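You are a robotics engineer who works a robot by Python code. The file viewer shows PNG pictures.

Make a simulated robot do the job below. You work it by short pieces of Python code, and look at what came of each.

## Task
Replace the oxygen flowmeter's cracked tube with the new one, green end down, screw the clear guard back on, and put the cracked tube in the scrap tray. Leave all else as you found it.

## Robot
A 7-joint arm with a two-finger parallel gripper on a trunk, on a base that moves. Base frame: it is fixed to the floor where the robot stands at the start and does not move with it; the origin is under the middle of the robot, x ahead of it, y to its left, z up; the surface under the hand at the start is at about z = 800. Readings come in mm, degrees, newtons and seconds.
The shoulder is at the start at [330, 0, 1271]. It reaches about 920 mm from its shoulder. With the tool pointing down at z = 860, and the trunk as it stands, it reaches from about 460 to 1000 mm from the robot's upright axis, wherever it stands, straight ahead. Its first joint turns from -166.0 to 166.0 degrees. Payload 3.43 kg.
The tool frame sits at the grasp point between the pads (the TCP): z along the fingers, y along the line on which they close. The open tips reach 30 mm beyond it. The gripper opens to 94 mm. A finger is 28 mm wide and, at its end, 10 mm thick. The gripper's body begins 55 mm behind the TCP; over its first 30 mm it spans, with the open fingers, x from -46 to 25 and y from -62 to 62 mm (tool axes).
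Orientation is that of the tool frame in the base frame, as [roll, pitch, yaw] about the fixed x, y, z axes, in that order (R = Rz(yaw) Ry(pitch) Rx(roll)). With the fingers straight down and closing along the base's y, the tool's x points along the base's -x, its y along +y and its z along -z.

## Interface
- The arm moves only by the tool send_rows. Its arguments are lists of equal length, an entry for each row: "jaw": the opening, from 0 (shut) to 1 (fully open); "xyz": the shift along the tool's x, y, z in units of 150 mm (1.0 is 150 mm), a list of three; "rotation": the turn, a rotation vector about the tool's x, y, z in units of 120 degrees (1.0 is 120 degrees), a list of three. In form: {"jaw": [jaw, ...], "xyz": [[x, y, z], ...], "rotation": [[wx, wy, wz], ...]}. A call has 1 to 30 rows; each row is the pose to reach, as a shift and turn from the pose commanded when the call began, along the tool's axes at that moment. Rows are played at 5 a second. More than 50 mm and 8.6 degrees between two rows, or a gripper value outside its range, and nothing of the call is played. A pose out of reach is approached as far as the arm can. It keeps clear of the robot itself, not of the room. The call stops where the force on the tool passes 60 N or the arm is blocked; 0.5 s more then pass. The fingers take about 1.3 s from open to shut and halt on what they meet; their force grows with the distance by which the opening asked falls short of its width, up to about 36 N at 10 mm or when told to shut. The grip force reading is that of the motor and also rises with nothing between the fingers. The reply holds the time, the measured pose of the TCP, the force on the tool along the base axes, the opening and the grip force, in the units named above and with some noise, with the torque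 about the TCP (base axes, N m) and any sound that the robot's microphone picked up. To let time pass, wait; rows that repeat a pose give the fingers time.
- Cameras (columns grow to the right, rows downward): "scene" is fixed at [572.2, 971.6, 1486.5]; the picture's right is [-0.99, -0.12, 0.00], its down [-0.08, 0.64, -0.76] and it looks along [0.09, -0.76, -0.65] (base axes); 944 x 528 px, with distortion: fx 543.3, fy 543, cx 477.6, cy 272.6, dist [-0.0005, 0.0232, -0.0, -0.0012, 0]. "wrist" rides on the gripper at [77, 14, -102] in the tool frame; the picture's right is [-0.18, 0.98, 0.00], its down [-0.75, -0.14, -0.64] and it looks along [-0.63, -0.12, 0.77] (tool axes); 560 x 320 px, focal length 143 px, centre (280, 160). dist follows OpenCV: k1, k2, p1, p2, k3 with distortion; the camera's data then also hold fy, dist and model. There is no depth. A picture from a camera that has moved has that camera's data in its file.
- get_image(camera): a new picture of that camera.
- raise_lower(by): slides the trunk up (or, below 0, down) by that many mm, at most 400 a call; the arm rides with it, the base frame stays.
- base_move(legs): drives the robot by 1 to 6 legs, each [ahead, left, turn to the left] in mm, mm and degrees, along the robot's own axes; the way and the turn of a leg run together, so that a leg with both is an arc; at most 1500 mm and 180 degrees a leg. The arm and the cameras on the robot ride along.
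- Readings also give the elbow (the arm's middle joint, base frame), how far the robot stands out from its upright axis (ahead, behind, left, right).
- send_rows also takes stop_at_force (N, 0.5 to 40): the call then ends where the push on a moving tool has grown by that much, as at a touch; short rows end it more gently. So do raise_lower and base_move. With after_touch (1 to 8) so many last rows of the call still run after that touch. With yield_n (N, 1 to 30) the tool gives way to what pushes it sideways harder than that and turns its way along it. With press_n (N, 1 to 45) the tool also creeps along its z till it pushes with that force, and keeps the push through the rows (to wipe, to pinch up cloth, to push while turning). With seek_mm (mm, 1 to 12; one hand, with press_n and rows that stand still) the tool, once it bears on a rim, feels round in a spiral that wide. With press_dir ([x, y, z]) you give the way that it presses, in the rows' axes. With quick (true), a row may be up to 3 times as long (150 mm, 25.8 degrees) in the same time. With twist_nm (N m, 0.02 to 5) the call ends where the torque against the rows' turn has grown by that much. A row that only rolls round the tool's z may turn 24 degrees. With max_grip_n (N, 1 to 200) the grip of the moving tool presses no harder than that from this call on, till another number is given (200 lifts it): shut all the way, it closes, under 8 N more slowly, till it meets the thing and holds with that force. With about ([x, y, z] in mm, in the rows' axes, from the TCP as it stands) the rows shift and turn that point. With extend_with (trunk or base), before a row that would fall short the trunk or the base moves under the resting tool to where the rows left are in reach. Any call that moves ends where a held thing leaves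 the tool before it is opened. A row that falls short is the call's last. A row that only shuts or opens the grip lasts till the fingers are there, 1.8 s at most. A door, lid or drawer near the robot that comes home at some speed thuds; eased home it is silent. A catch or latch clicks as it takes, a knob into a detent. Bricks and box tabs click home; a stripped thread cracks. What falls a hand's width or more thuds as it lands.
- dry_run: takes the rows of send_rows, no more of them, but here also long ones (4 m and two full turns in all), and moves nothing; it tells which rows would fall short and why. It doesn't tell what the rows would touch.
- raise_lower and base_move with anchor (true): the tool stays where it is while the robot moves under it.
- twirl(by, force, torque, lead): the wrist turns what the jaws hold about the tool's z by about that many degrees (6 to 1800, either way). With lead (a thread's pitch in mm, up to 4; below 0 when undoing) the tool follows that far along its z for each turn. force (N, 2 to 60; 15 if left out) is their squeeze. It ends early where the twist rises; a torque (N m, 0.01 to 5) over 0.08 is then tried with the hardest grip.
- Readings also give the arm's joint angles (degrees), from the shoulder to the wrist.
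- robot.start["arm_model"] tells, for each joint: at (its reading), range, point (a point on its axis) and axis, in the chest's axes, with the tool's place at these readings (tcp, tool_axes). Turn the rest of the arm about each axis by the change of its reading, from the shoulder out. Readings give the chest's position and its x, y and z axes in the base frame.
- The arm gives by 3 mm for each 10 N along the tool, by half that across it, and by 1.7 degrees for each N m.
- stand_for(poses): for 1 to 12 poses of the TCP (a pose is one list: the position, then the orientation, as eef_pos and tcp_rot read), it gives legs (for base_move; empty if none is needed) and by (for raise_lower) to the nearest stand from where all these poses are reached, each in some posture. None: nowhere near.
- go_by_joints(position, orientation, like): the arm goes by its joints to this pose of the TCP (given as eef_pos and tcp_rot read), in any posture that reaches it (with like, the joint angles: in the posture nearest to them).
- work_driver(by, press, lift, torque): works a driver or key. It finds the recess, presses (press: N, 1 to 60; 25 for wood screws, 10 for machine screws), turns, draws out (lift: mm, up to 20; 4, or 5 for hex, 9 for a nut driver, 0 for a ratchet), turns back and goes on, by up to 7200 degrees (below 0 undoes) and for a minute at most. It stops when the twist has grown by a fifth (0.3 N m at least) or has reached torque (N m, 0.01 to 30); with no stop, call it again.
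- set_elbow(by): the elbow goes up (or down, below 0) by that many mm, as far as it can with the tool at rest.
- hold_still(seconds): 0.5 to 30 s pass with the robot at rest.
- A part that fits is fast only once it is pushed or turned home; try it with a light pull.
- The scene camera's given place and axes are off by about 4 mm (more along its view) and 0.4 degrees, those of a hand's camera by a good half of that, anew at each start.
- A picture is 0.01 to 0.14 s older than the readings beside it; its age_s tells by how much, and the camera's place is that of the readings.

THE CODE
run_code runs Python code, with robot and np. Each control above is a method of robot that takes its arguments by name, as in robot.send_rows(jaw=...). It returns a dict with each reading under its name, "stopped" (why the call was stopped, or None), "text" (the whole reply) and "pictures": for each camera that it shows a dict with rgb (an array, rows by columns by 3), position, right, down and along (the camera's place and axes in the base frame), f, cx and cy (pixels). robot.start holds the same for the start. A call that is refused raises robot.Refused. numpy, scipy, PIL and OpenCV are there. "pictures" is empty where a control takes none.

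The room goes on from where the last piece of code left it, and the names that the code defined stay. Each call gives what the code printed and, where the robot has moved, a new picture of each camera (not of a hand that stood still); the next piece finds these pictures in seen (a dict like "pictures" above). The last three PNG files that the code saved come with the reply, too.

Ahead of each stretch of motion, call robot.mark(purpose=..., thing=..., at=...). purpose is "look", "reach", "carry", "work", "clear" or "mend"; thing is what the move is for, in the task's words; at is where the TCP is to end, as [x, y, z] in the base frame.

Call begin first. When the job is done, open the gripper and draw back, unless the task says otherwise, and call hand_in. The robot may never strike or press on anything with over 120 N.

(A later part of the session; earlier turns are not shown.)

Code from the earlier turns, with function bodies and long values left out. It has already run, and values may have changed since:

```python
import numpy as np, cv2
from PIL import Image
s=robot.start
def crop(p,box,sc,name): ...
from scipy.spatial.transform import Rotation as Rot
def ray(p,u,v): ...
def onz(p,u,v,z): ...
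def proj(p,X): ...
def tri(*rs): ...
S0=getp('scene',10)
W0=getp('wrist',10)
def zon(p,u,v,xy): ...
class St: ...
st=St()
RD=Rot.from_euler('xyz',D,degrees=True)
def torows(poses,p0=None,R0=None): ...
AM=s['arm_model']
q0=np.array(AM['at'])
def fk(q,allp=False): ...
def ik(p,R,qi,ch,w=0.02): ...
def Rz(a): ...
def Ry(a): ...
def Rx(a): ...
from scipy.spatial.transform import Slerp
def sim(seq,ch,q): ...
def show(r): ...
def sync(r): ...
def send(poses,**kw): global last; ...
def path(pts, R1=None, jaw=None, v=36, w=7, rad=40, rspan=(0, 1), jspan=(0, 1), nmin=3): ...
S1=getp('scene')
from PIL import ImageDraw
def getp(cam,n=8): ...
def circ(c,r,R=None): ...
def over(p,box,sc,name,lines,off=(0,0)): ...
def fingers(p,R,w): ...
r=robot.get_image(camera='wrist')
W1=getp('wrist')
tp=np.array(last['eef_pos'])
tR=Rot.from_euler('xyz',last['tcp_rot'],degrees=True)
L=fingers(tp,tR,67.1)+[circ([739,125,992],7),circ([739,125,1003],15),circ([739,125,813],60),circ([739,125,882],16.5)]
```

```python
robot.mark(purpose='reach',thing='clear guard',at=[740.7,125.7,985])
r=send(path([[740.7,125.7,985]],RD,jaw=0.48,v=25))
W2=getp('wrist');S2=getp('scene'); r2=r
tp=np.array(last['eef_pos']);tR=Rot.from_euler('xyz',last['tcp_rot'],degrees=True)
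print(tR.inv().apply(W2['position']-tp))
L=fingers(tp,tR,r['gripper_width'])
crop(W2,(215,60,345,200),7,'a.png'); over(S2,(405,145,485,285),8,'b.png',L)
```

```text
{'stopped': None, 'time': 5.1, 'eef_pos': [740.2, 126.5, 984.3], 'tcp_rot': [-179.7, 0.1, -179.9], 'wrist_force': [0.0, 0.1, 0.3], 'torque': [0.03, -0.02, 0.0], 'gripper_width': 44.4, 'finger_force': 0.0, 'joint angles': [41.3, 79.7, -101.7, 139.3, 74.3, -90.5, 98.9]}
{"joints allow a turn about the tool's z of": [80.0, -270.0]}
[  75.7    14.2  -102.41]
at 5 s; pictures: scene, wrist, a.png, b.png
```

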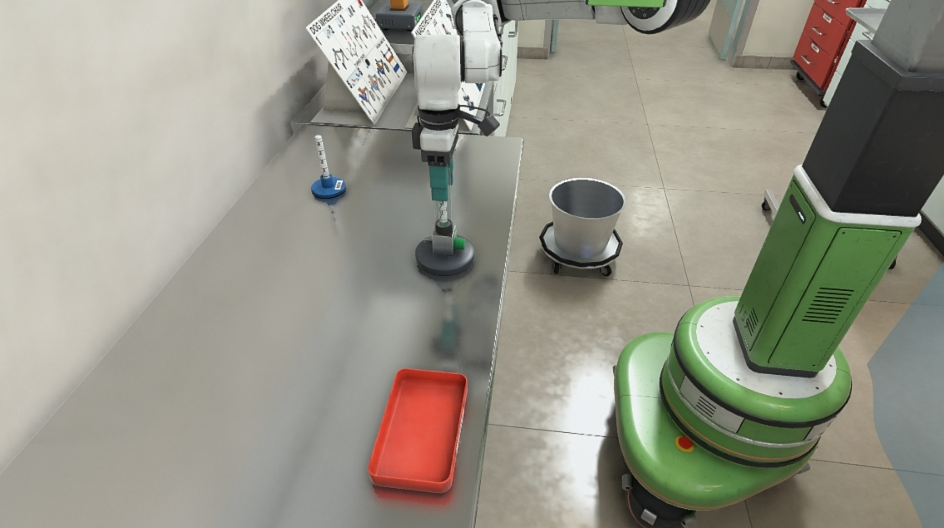

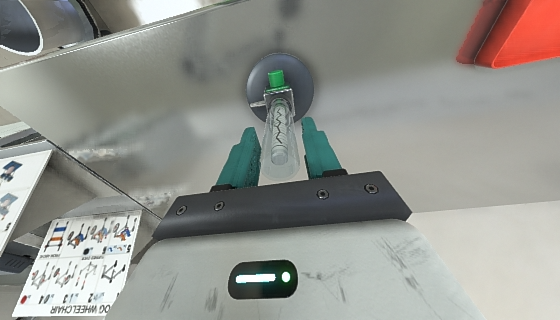

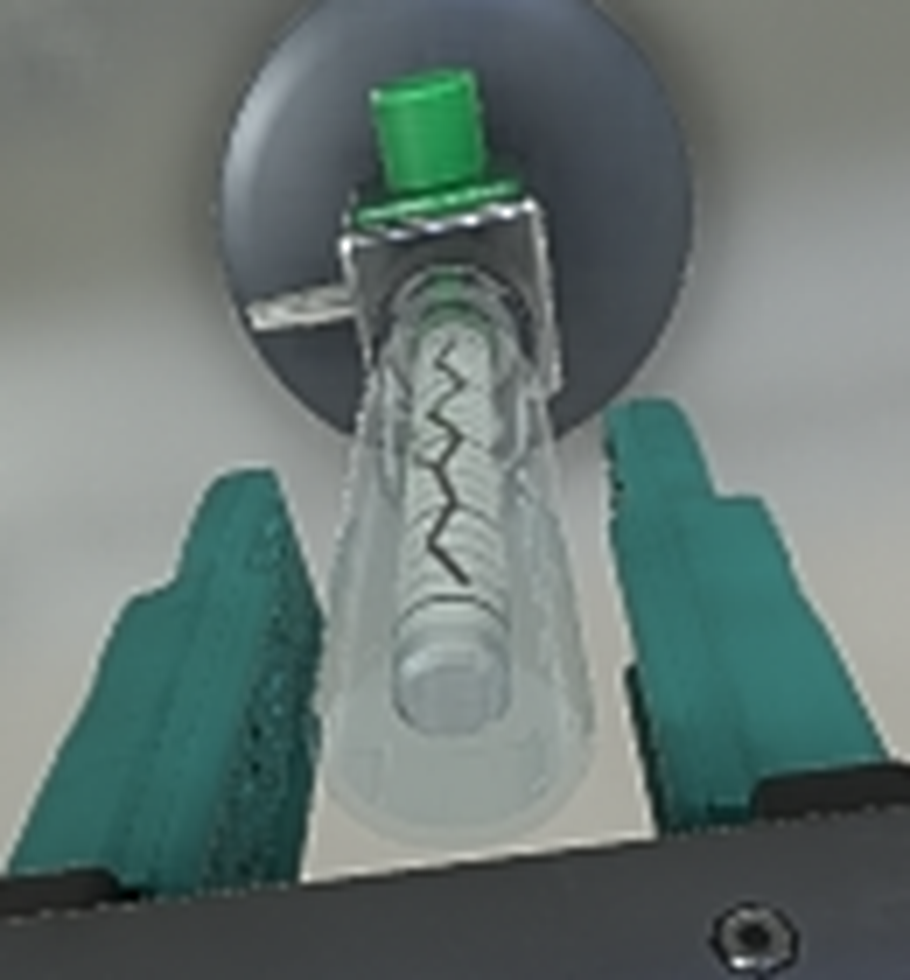

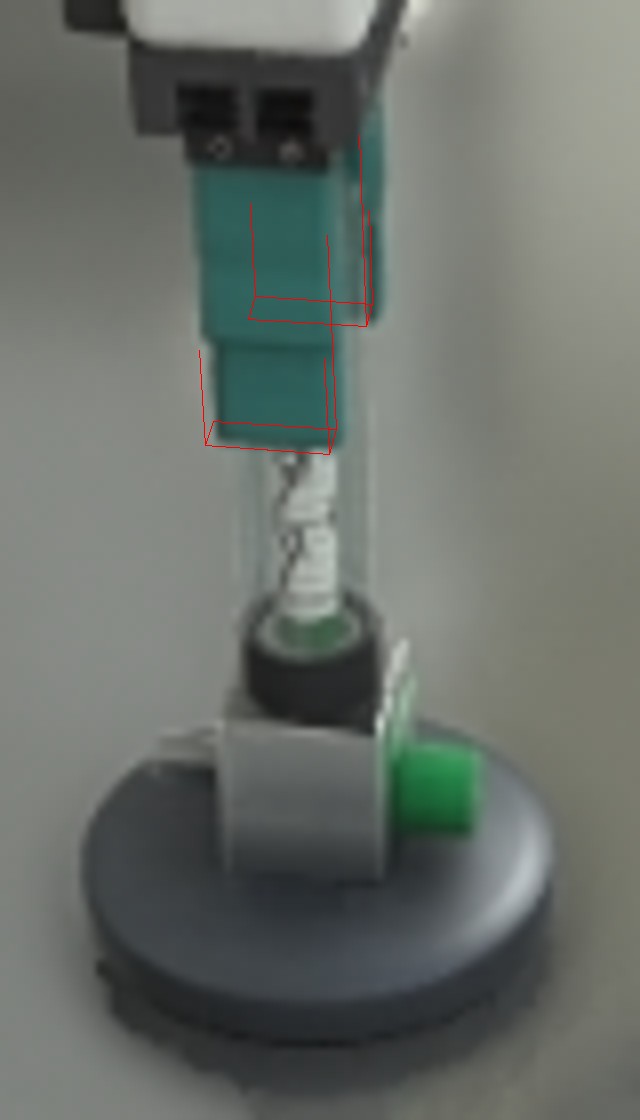

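```python
g=np.array([741.2,124.8,985])
r=send([(g,RD,0.4)]+[(g,RD,0.0)]*4,max_grip_n=20); print(r['text'])
W3=getp('wrist');crop(W3,(215,60,345,200),7,'a.png')
```

```text
{'stopped': None, 'time': 6.6, 'eef_pos': [741.0, 126.3, 983.9], 'tcp_rot': [-180.0, 0.1, -179.9], 'wrist_force': [-0.9, 3.7, 0.5], 'torque': [-0.09, 0.0, 0.02], 'gripper_width': 33.2, 'finger_force': 17.7, 'joint angles': [41.6, 79.7, -101.7, 139.3, 74.4, -90.4, 98.6]}
{'mean force': [-0.45, 2.85, 0.86], "joints allow a turn about the tool's z of": [80.0, -270.0]}
time: 6.6
eef_pos: [741.0, 126.3, 983.9]
tcp_rot: [-180.0, 0.1, -179.9]
wrist_force: [-0.9, 3.7, 0.5]
mean force: [-0.45, 2.85, 0.86]
torque: [-0.09, 0.0, 0.02]
gripper_width: 33.2
finger_force: 17.7
joint angles: [41.6, 79.7, -101.7, 139.3, 74.4, -90.4, 98.6]
elbow: [689.0, -214.3, 1196.0]
joints allow a turn about the tool's z of: [80.0, -270.0]
trunk travel left (down, up): [-466.0, 144.0]
robot x, y, heading: [64.6, 2.3, -0.3]
stands out: [723.0, 450.0, 291.0, 290.0]
chest position: [394.5, -0.4, 1271.7]
chest axes: [[1.0, 0.0001, -0.0002], [-0.0001, 1.0, -0.0001], [0.0002, 0.0001, 1.0]]
at 7 s; pictures: scene, wrist, a.png
```

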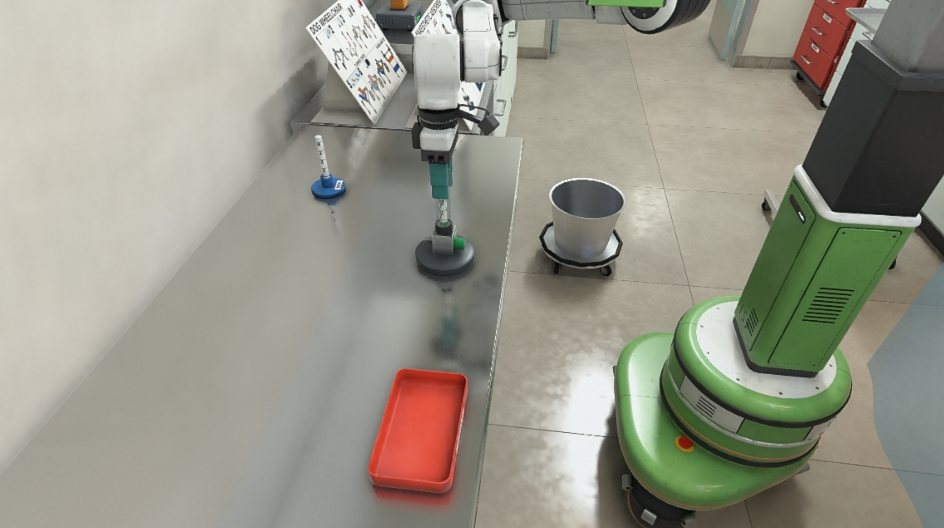

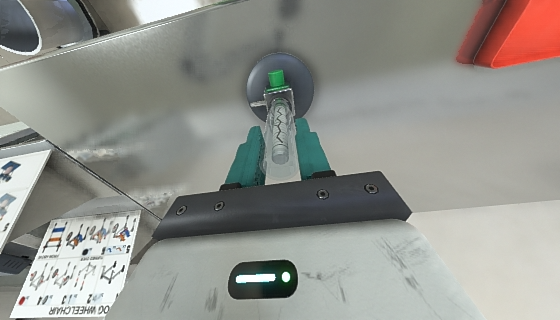

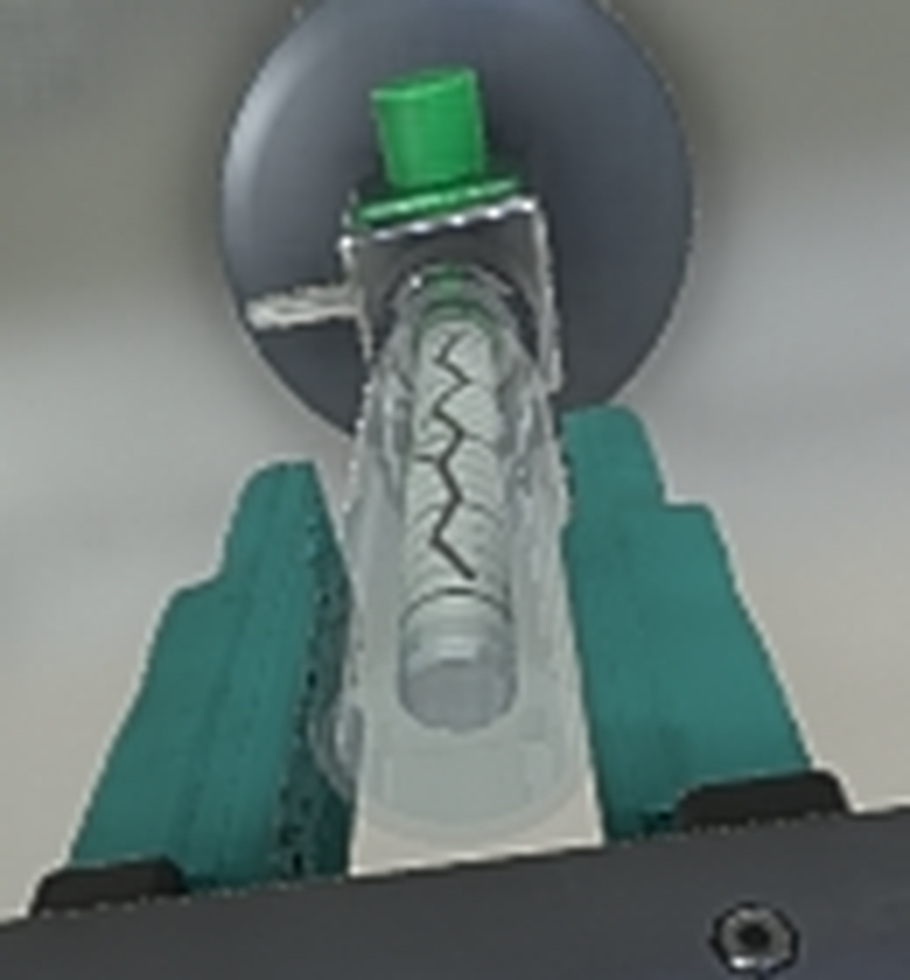

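```python
robot.mark(purpose='work',thing='clear guard',at=[741.2,125.3,990])
G=np.array([741.2,125.3,985])
def turn(a0,a1,c0,c1,step=20,jaw=0.0):
    n=max(1,int(np.ceil(abs(a1-a0)/step)))
    return [(np.array(c0)+(np.array(c1)-np.array(c0))*t,RD*Rz(a0+(a1-a0)*t),jaw) for t in np.linspace(0,1,n+1)[1:]]
ps=turn(0,-24,G,G+[0,0,0.15],6)
r=send(ps,twist_nm=1.0)
W4=getp('wrist');S4=getp('scene');crop(W4,(215,50,345,200),6,'a.png');crop(S4,(405,145,485,285),7,'b.png')
```

```text
{'stopped': None, 'time': 7.8, 'eef_pos': [741.1, 126.0, 984.0], 'tcp_rot': [179.9, 0.1, -156.0], 'wrist_force': [-2.5, 2.3, 1.2], 'torque': [0.0, -0.04, -0.09], 'gripper_width': 32.9, 'finger_force': 16.9, 'joint angles': [41.3, 82.1, -102.6, 139.4, 75.2, -87.8, 75.3]}
{"joints allow a turn about the tool's z of": [100.0, -250.0]}
at 8 s; pictures: scene, wrist, a.png, b.png
```

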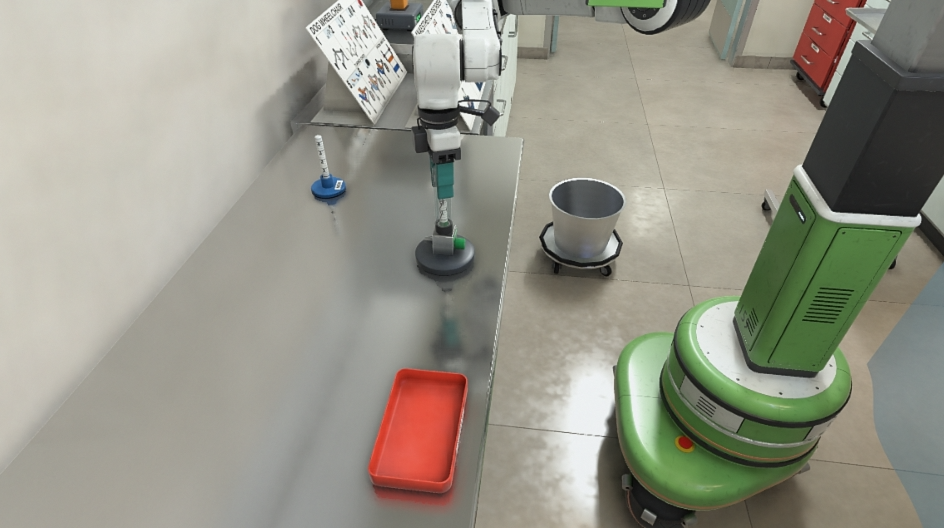

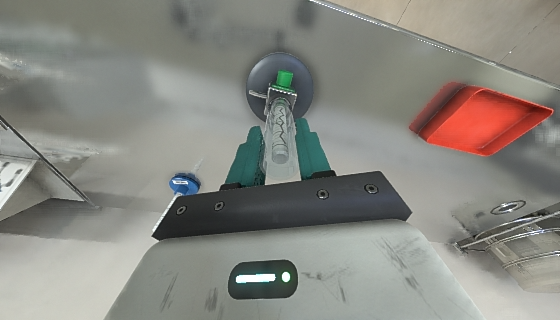

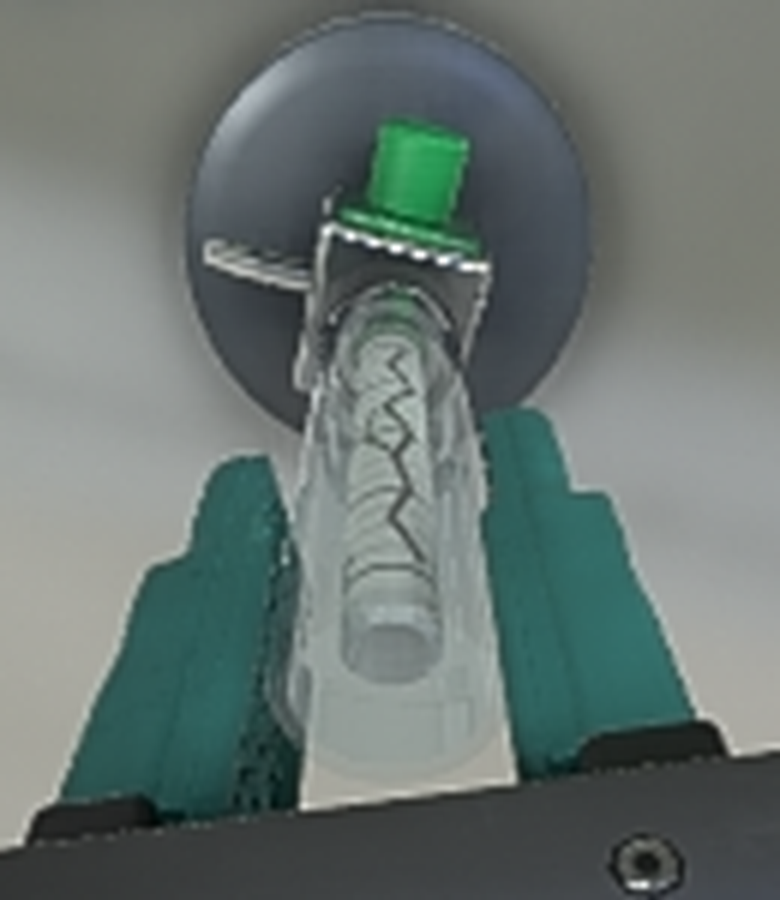

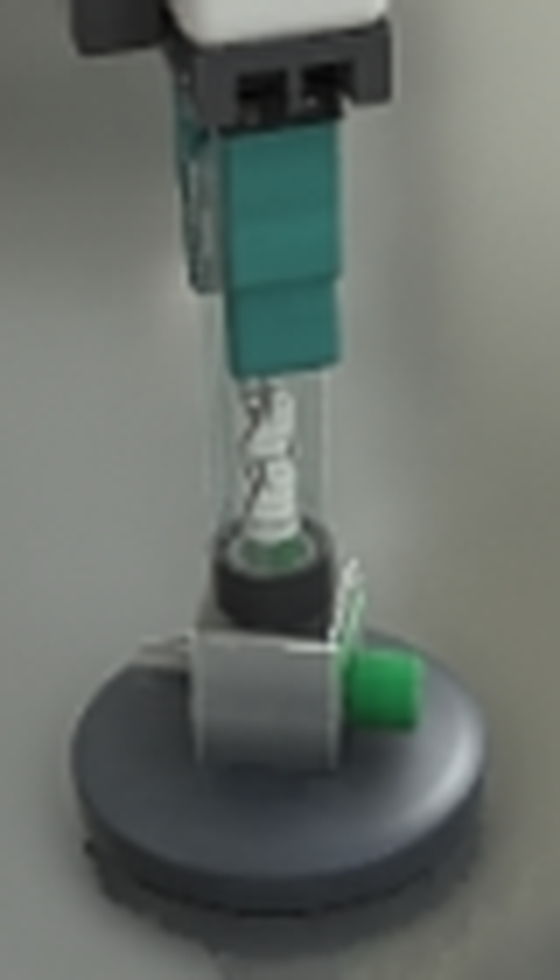

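```python
r=robot.twirl(by=-1080,force=18,lead=-2.5); last=r; print(r['text'])
W5=getp('wrist');S5=getp('scene');crop(W5,(215,50,345,200),6,'a.png');crop(S5,(405,145,485,285),7,'b.png')
```

```text
time: 50.3
eef_pos: [741.7, 127.7, 999.1]
tcp_rot: [179.9, -0.9, 24.4]
wrist_force: [0.8, 1.1, -1.0]
torque: [0.0, -0.01, 0.01]
gripper_width: 33.0
finger_force: 16.4
joint angles: [42.0, 77.1, -97.9, 140.3, 74.9, -94.8, -105.9]
elbow: [690.1, -214.4, 1184.4]
trunk travel left (down, up): [-466.0, 144.0]
robot x, y, heading: [64.6, 2.3, -0.3]
stands out: [776.0, 450.0, 291.0, 290.0]
chest position: [394.6, -0.6, 1270.8]
chest axes: [[1.0, 0.0, -0.0002], [0.0, 1.0, 0.0], [0.0002, 0.0, 1.0]]
fingers rolled: -1080.0
strokes: 7
stopped: it has come off its thread and is still held
at 50 s; pictures: scene, wrist, a.png, b.png
```

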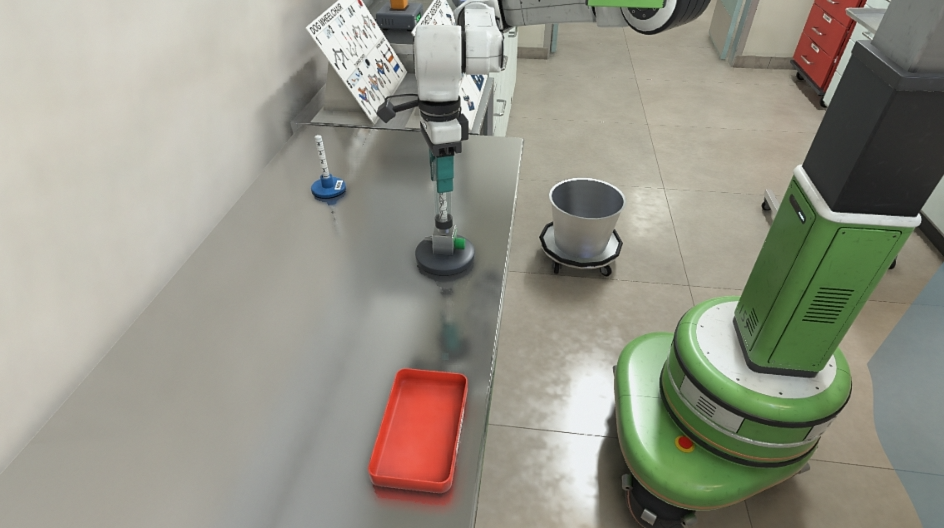

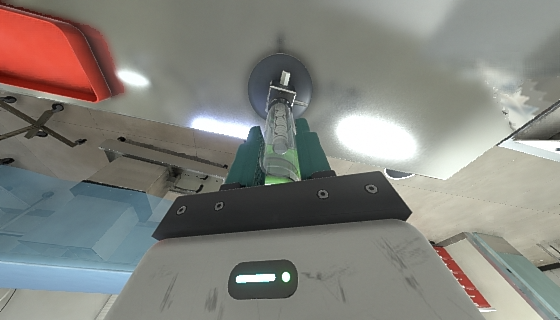

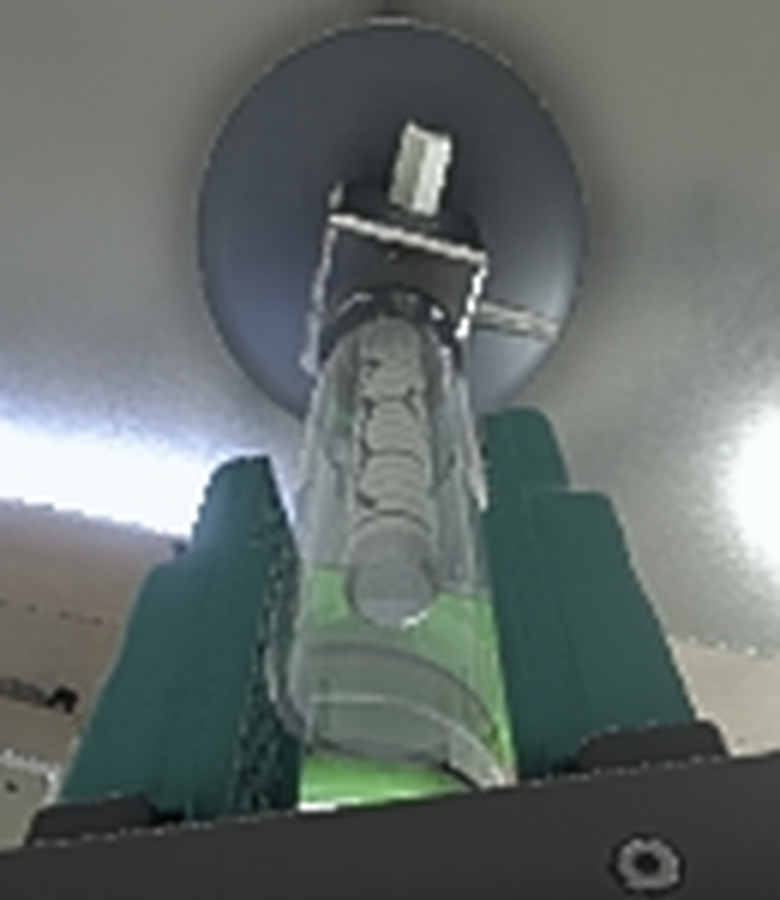

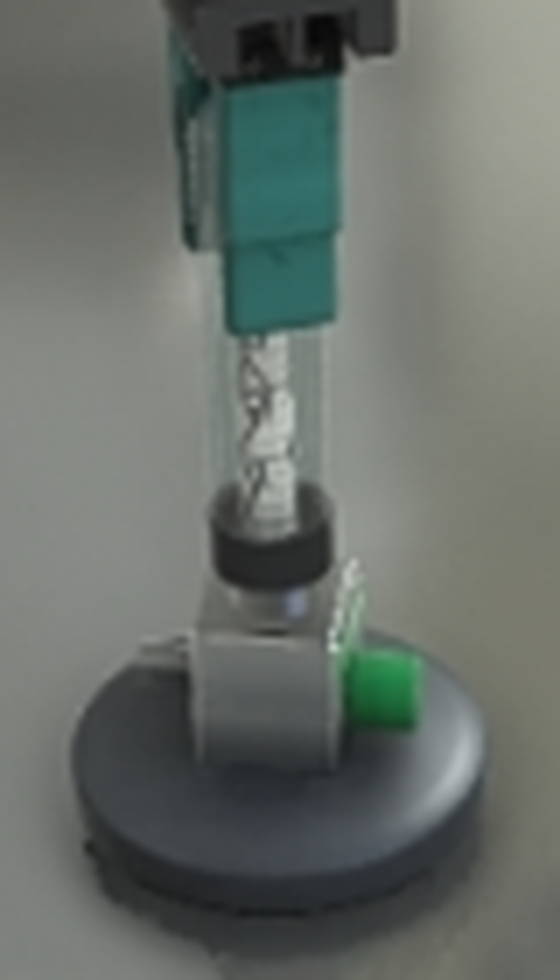

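```python
def campose(W):
    # tool pose from the wrist camera's pose
    Rc=np.stack([W['right'],W['down'],W['along']],1); R=Rot.from_matrix(Rc@RCT.T); return W['position']-R.apply(PCT),R
w=s['pictures']['wrist']; Rt0=np.array(AM['tool_axes']).T; RCT=Rt0.T@np.stack([w['right'],w['down'],w['along']],1); PCT=np.array([77,14,-102.])
for W in (W0,W1,W2,W3,W4,W5):
    p,R=campose(W); print(p,R.as_euler('xyz',degrees=True))
sync(r); Roff=st.R; poff=st.p.copy()
GS=np.array([900.,170.])
robot.mark(purpose='carry',thing='clear guard',at=[900,170,920])
ps=path([[741.5,127,1140]],v=26)
print(robot.dry_run(**torows(ps))['text'])
Rset=Rz(-134)*Roff
ps=path([[741.5,127,1160],[900,170,1125],[900,170,938]],Rset,v=32,w=8,rad=[35,80],rspan=(0.27,0.93))
print(len(ps),robot.dry_run(**torows(ps[:30]))['text'])
print(np.array([p for p,_,_ in ps]))
```

```text
[ 603.55  254.95 1179.53] [ 179.99    0.02 -179.97]
[ 738.29  126.18 1051.36] [-179.92   -0.12 -179.98]
[741.49 126.77 984.69] [-179.88    0.12  179.91]
[740.81 128.1  984.63] [ 179.99    0.1  -179.87]
[741.01 125.5  985.  ] [ 179.94    0.16 -156.18]
[740.41 125.76 998.05] [179.79  -0.83  24.44]
every row is in reach
24 every row is in reach
[[ 741.69  127.65 1009.67]
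 [ 741.66  127.56 1030.82]
 [ 741.62  127.42 1062.54]
 [ 741.58  127.29 1094.26]
 [ 741.58  127.16 1125.98]
 [ 745.71  128.2  1144.56]
 [ 760.56  132.18 1153.71]
 [ 778.33  136.99 1151.87]
 [ 795.88  141.75 1147.99]
 [ 813.43  146.51 1144.12]
 [ 830.93  151.26 1140.  ]
 [ 847.91  155.87 1134.09]
 [ 863.71  160.16 1125.36]
 [ 877.39  163.87 1113.41]
 [ 887.99  166.74 1098.48]
 [ 895.04  168.66 1081.44]
 [ 898.82  169.68 1063.3 ]
 [ 900.    170.   1044.76]
 [ 900.    170.   1026.17]
 [ 900.    170.   1007.57]
 [ 900.    170.    988.98]
 [ 900.    170.    969.72]
 [ 900.    170.    948.57]
 [ 900.    170.    938.  ]]
at 50 s; pictures: scene, wrist
```

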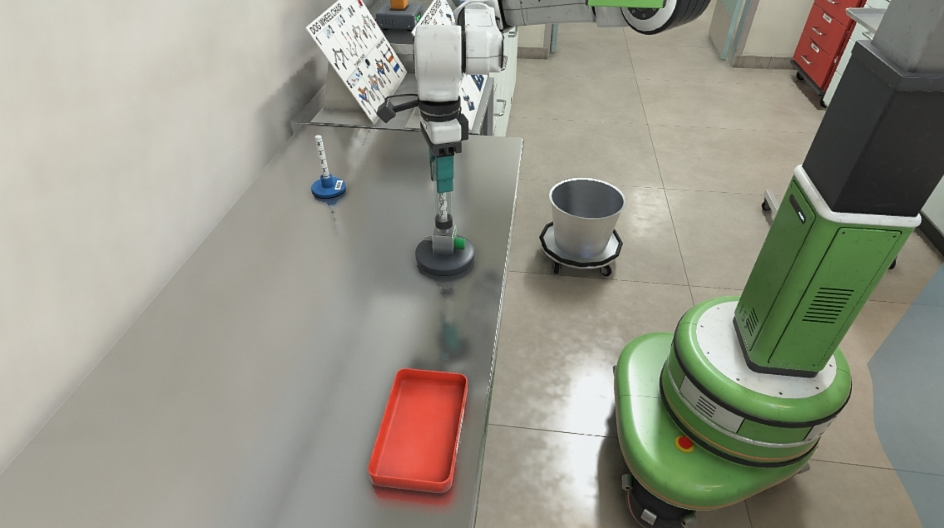

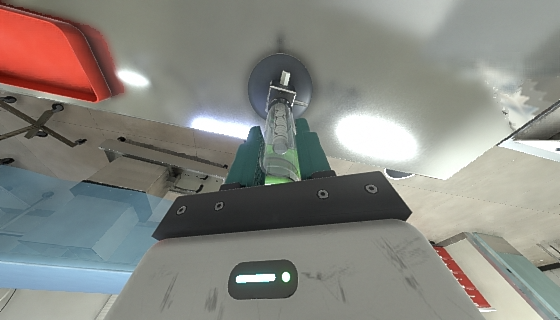

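```python
lift=[(np.array([741.6,127.3,z]),Roff,0.0) for z in (1005,1017,1035,1057,1080,1103)]
r=send(lift+ps[4:])
W6=getp('wrist');S6=getp('scene');crop(W6,(215,50,345,200),6,'a.png');crop(S6,(330,165,485,295),7,'b.png')
```

```text
{'stopped': None, 'time': 56.0, 'eef_pos': [898.3, 169.0, 937.0], 'tcp_rot': [179.8, -1.0, -109.6], 'wrist_force': [0.2, 0.0, -1.1], 'torque': [-0.03, -0.02, -0.03], 'gripper_width': 33.0, 'finger_force': 20.7, 'joint angles': [26.2, 78.4, -99.7, 102.8, 76.7, -84.1, 8.0]}
{"joints allow a turn about the tool's z of": [180.0, -180.0]}
at 56 s; pictures: scene, wrist, a.png, b.png
```

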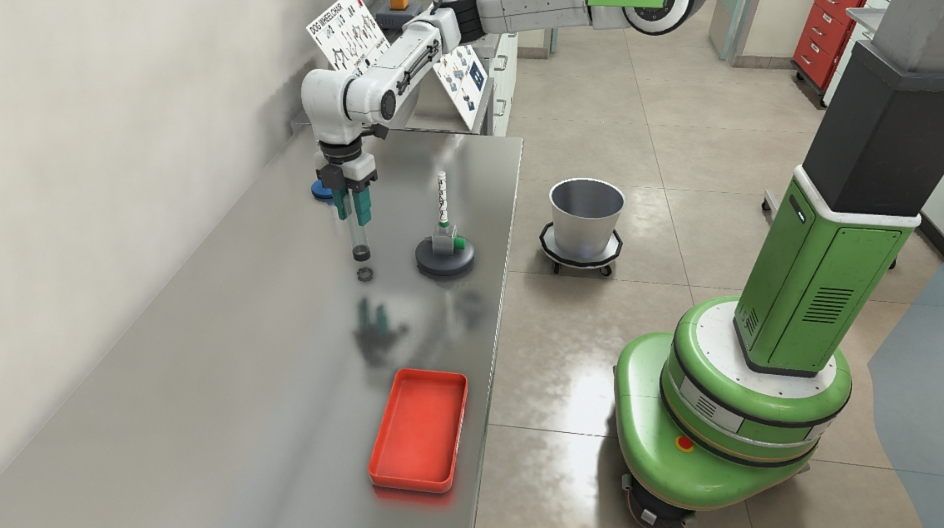

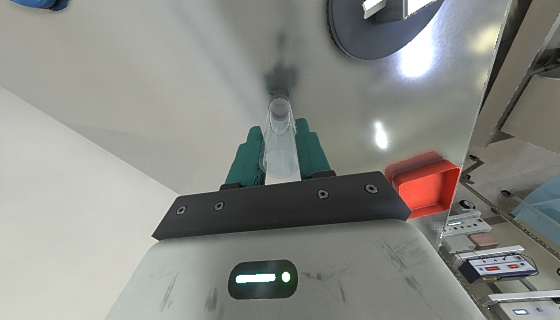

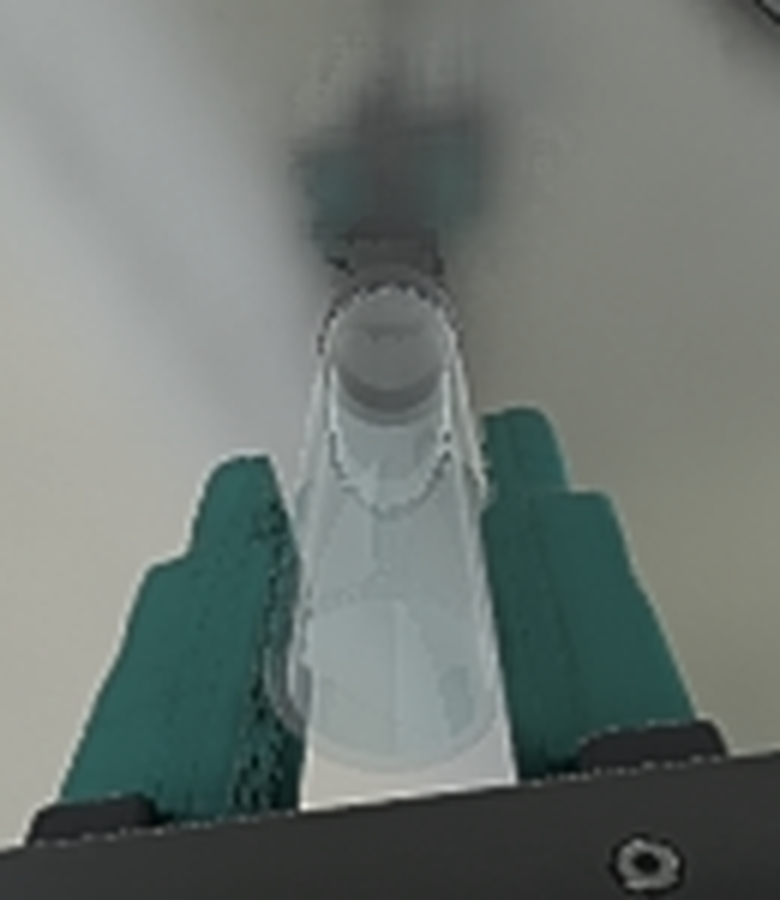

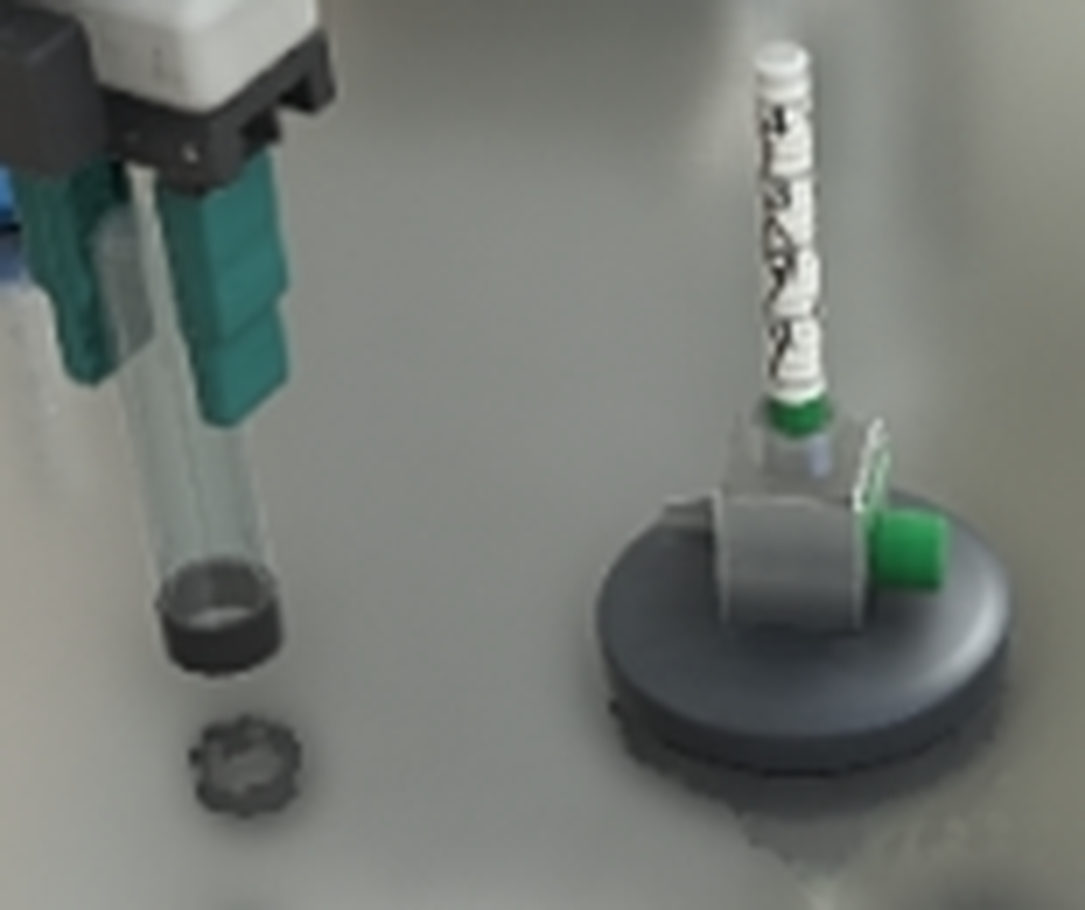

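```python
def line(p1,step,R=None,jaw=None):
    p1=np.array(p1,float); n=max(1,int(np.ceil(np.linalg.norm(p1-st.p)/step)))
    return [(st.p+(p1-st.p)*t,st.R if R is None else R,st.jaw if jaw is None else jaw) for t in np.linspace(0,1,n+1)[1:]]
st.p=st.p+[-1.2,-1.0,-0.8]
ps=[(np.array([st.p[0],st.p[1],z]),st.R,0.0) for z in [932,927,923]+list(np.arange(921,905,-1.5))]
r=send(ps,stop_at_force=3); print(r['text'])
S7=getp('scene');crop(S7,(330,175,400,290),7,'b.png')
```

```text
{'stopped': "stopped in row 8: the force on the tool changed by as much as was asked; the commanded pose now lies on the row's line, as far along as the tool got", 'time': 58.2, 'eef_pos': [899.5, 169.3, 917.4], 'tcp_rot': [179.8, -1.0, -109.5], 'wrist_force': [-0.3, 0.4, 0.7], 'torque': [0.05, 0.04, -0.01], 'gripper_width': 33.0, 'finger_force': 20.6, 'joint angles': [25.8, 76.6, -101.0, 101.1, 74.9, -83.0, 7.2]}
{"joints allow a turn about the tool's z of": [180.0, -180.0], 'stopped in row 8': "the force on the tool changed by as much as was asked; the commanded pose now lies on the row's line, as far along as the tool got"}
time: 58.2
eef_pos: [899.5, 169.3, 917.4]
tcp_rot: [179.8, -1.0, -109.5]
wrist_force: [-0.3, 0.4, 0.7]
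torque: [0.05, 0.04, -0.01]
gripper_width: 33.0
finger_force: 20.6
joint angles: [25.8, 76.6, -101.0, 101.1, 74.9, -83.0, 7.2]
elbow: [733.0, -124.2, 1179.6]
joints allow a turn about the tool's z of: [180.0, -180.0]
trunk travel left (down, up): [-466.0, 144.0]
robot x, y, heading: [64.6, 2.3, -0.3]
stands out: [890.0, 450.0, 291.0, 290.0]
chest position: [394.6, -0.6, 1271.3]
chest axes: [[1.0, 0.0, -0.0002], [0.0, 1.0, 0.0], [0.0002, 0.0, 1.0]]
stopped in row 8: the force on the tool changed by as much as was asked; the commanded pose now lies on the row's line, as far along as the tool got
at 58 s; pictures: scene, wrist, b.png
```

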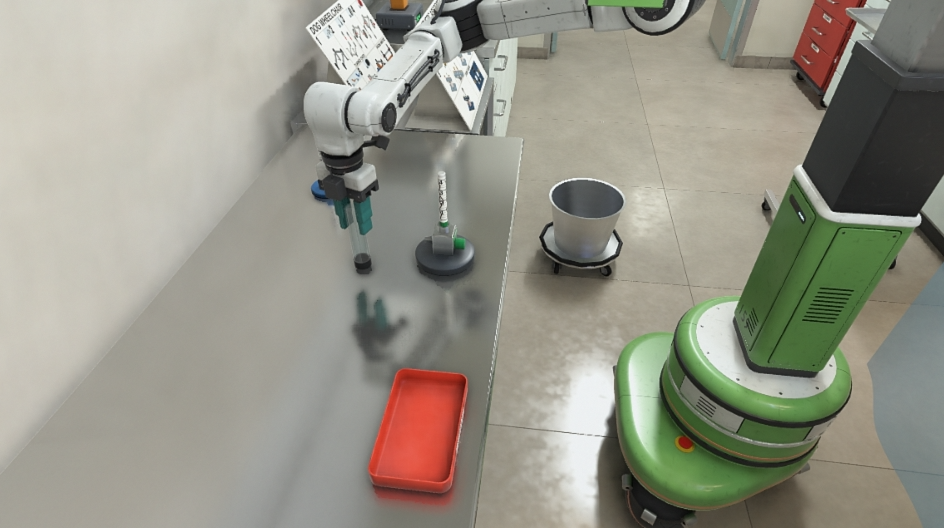

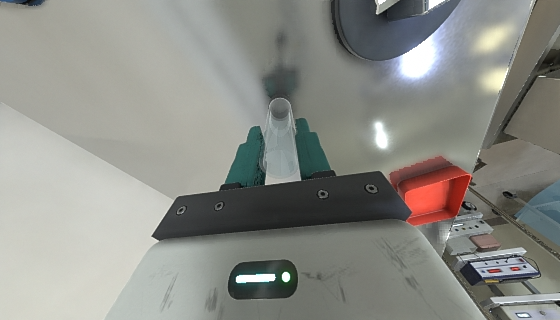

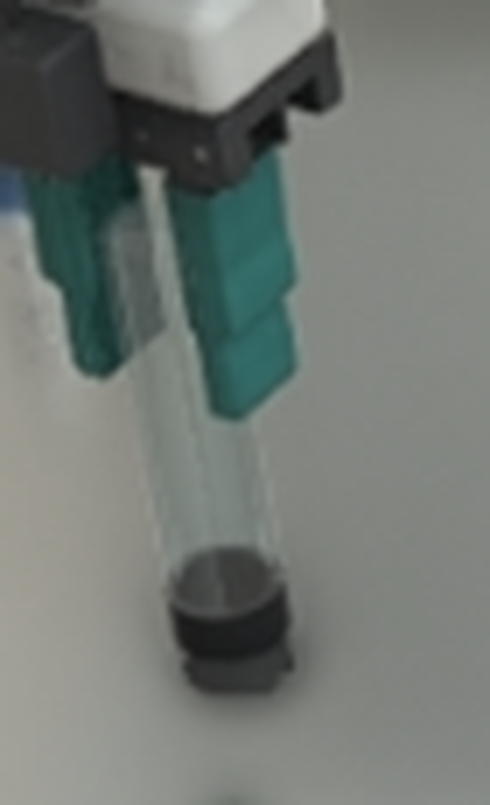

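```python
pset=st.p.copy(); Rset=st.R
FX=np.array([741.1,126.1])
Rg=Rz(75)*RD*Ry(52); tz=Rg.apply([0,0,1])
pg=np.r_[FX,972]-21*tz; pre=pg-25*tz
j0=st.jaw; st.jaw=0.58
ps=path([[pset[0],pset[1],1025],pg-80*tz,pre],Rg,jaw=0.5,rad=[40,35],rspan=(0.25,0.85),jspan=(0.4,0.8))
st.jaw=j0
print(len(ps),robot.dry_run(**torows(ps))['text'])
for p,R,j in ps: print(p,p+R.apply([0,0,30]))
Rt=Rz(75)*RD*Ry(-33); pt=np.array([696,495,819])-Rt.apply([0,0,21])
print(robot.dry_run(**torows(ps+[(pg,Rg,0.5),(pg+[0,0,50],Rg,0.5),(pt+[0,0,80],Rt,0.5),(pt,Rt,0.5)]))['text'])
```

```text
13 every row is in reach
[899.5  169.3  928.76] [899.23 168.84 898.76]
[899.5  169.3  951.47] [899.23 168.84 921.48]
[899.48 169.3  985.55] [899.21 168.85 955.55]
[ 895.29  170.33 1007.15] [894.07 166.72 977.4 ]
[ 880.93  173.84 1022.38] [878.77 166.96 993.26]
[ 860.67  178.79 1027.59] [857.63 168.73 999.49]
[ 839.69  183.92 1028.99] [ 835.83  170.81 1002.28]
[ 818.7   189.05 1030.38] [ 814.11  173.05 1005.43]
[ 797.72  194.17 1031.78] [ 792.48  175.49 1008.9 ]
[ 776.39  196.94 1031.31] [ 770.61  175.81 1010.81]
[ 758.01  186.89 1021.24] [ 751.89  164.05 1002.78]
[ 752.8   169.76 1007.31] [746.68 146.92 988.84]
[ 750.48  161.11 1000.32] [744.36 138.28 981.85]
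every row is in reach
at 58 s; pictures: scene, wrist
```

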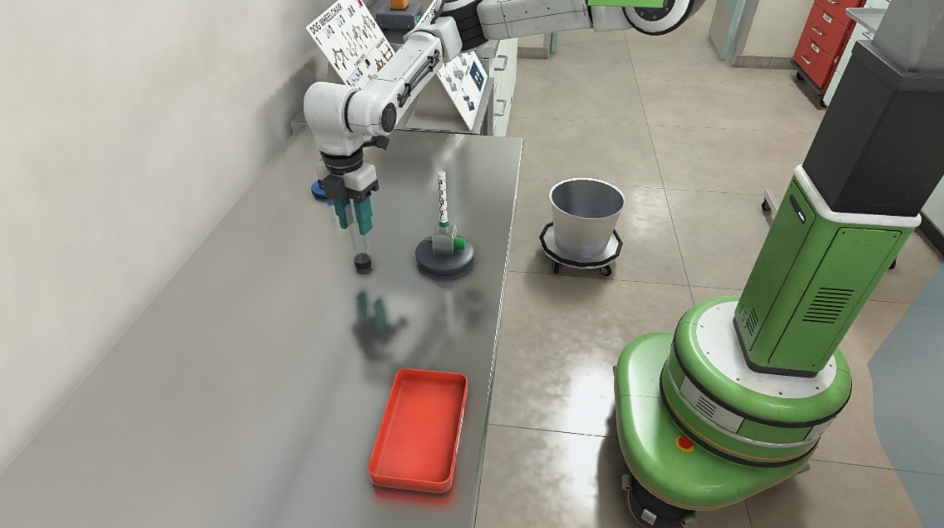

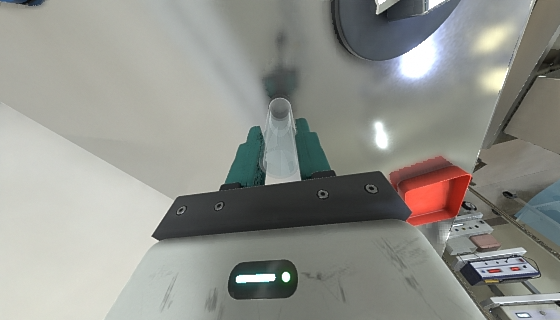

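```python
robot.mark(purpose='clear',thing='clear guard',at=[899.5,169.3,985])
r=send([(st.p,st.R,0.58)])
if r['gripper_width']>48:
    robot.mark(purpose='reach',thing='cracked tube',at=pg.tolist())
    r=send(ps)
W8=getp('wrist');S8=getp('scene');crop(W8,(200,50,360,200),6,'a.png');crop(S8,(330,135,485,295),6,'b.png')
print(campose(W8)[0],st.p,st.R.as_euler('xyz',degrees=True))
```

```text
{'stopped': None, 'time': 59.1, 'eef_pos': [899.5, 169.9, 917.8], 'tcp_rot': [179.7, -1.0, -109.5], 'wrist_force': [0.1, 0.1, -0.2], 'torque': [0.01, -0.03, 0.02], 'gripper_width': 54.8, 'finger_force': 0.1, 'joint angles': [25.9, 76.6, -101.0, 101.3, 74.9, -83.0, 7.3]}
{'mean force': [-0.06, 0.01, 0.66], "joints allow a turn about the tool's z of": [180.0, -180.0]}
{'stopped': None, 'time': 62.1, 'eef_pos': [751.2, 160.6, 1000.3], 'tcp_rot': [-179.7, -52.1, -105.3], 'wrist_force': [0.4, 0.3, 0.3], 'torque': [0.01, 0.03, 0.01], 'gripper_width': 49.2, 'finger_force': 0.0, 'joint angles': [-2.6, 103.6, -124.1, 106.8, 117.5, -101.4, 23.5]}
{"joints allow a turn about the tool's z of": [160.0, -200.0]}
[750.1  159.21 999.83] [ 750.48  161.11 1000.32] [ 180.  -52. -105.]
at 62 s; pictures: scene, wrist, a.png, b.png
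```

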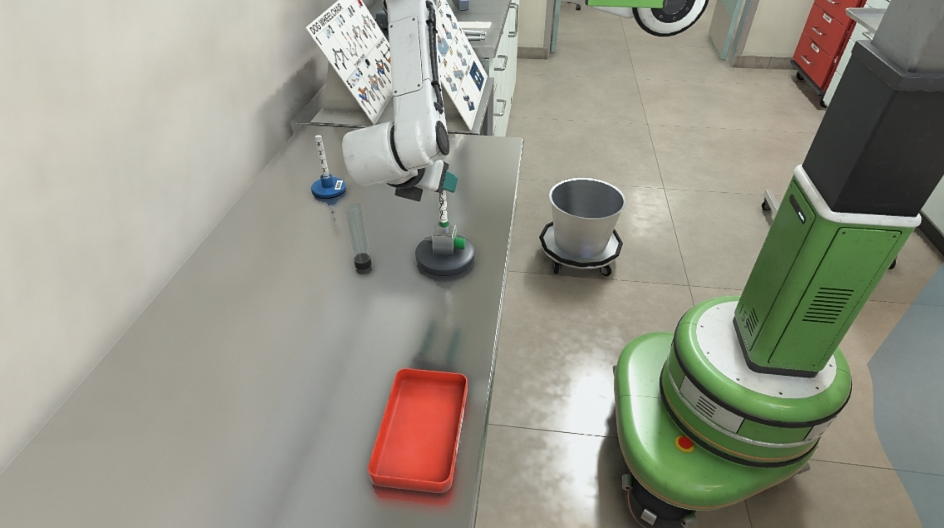

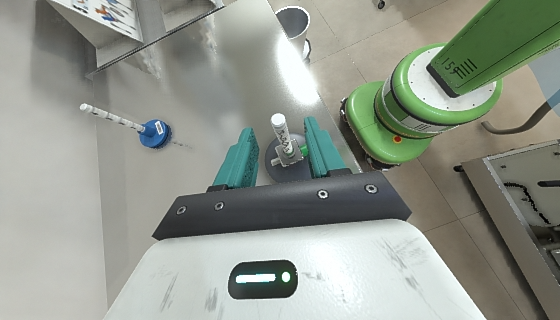

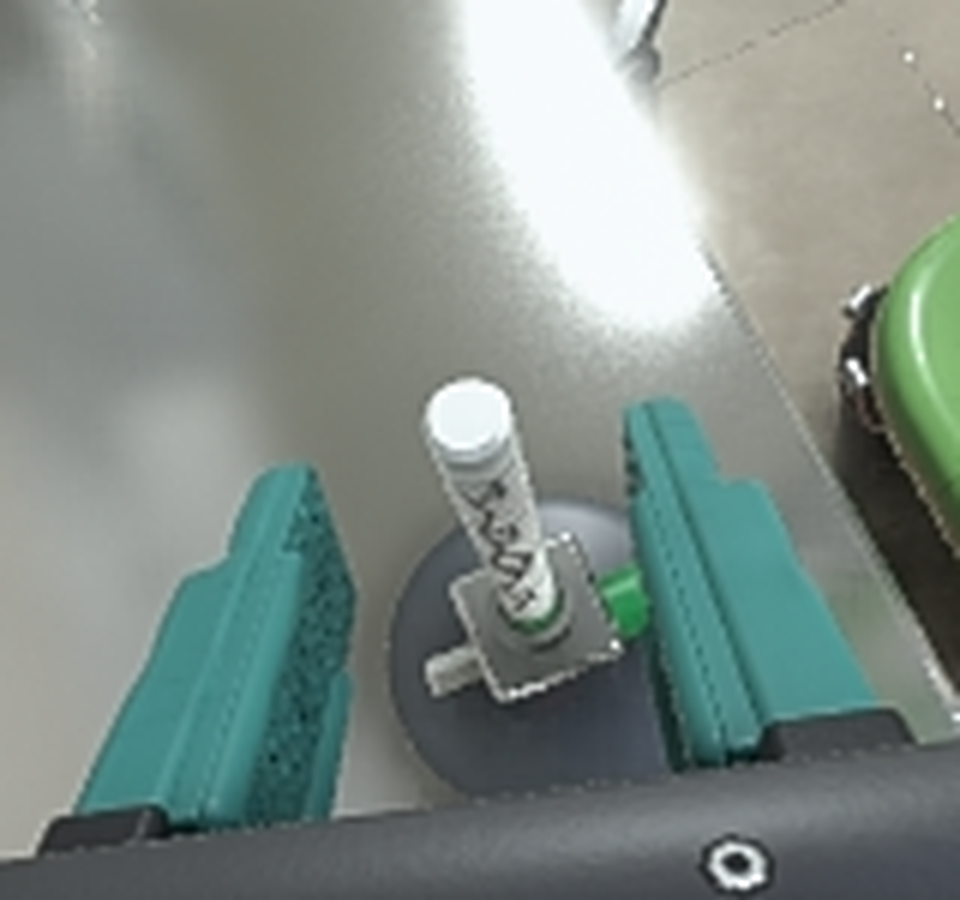

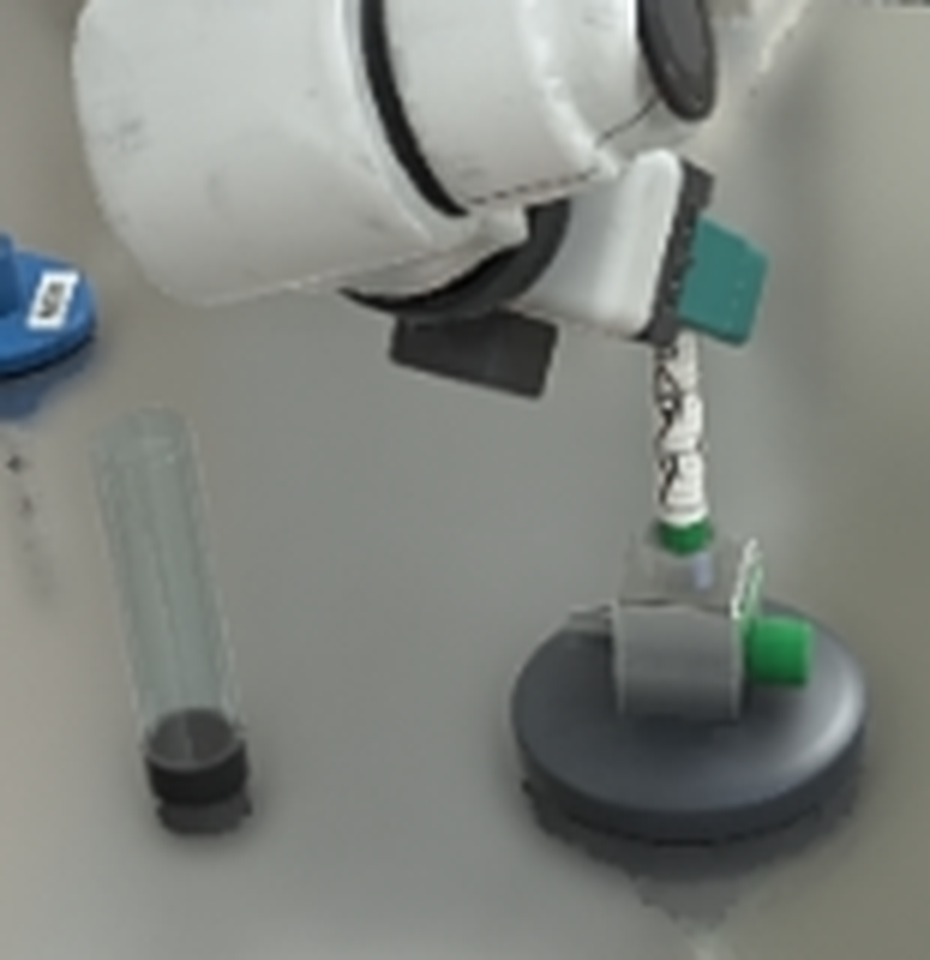

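```python
r=send(path([pg],jaw=0.3,v=12)+[(pg,Rg,0.0)]*4,max_grip_n=12)
W9=getp('wrist');crop(W9,(200,70,360,200),6,'a.png');crop(W8,(70,90,190,160),8,'b.png')
```

```text
{'stopped': None, 'time': 65.8, 'eef_pos': [746.3, 141.8, 984.0], 'tcp_rot': [-179.8, -51.8, -105.2], 'wrist_force': [2.9, 1.2, 0.4], 'torque': [0.02, -0.01, 0.0], 'gripper_width': 13.8, 'finger_force': 10.7, 'joint angles': [-0.6, 102.5, -125.2, 109.6, 115.1, -99.6, 24.5]}
{'mean force': [1.88, 0.36, 0.09], "joints allow a turn about the tool's z of": [150.0, -200.0]}
at 66 s; pictures: scene, wrist, a.png, b.png
```

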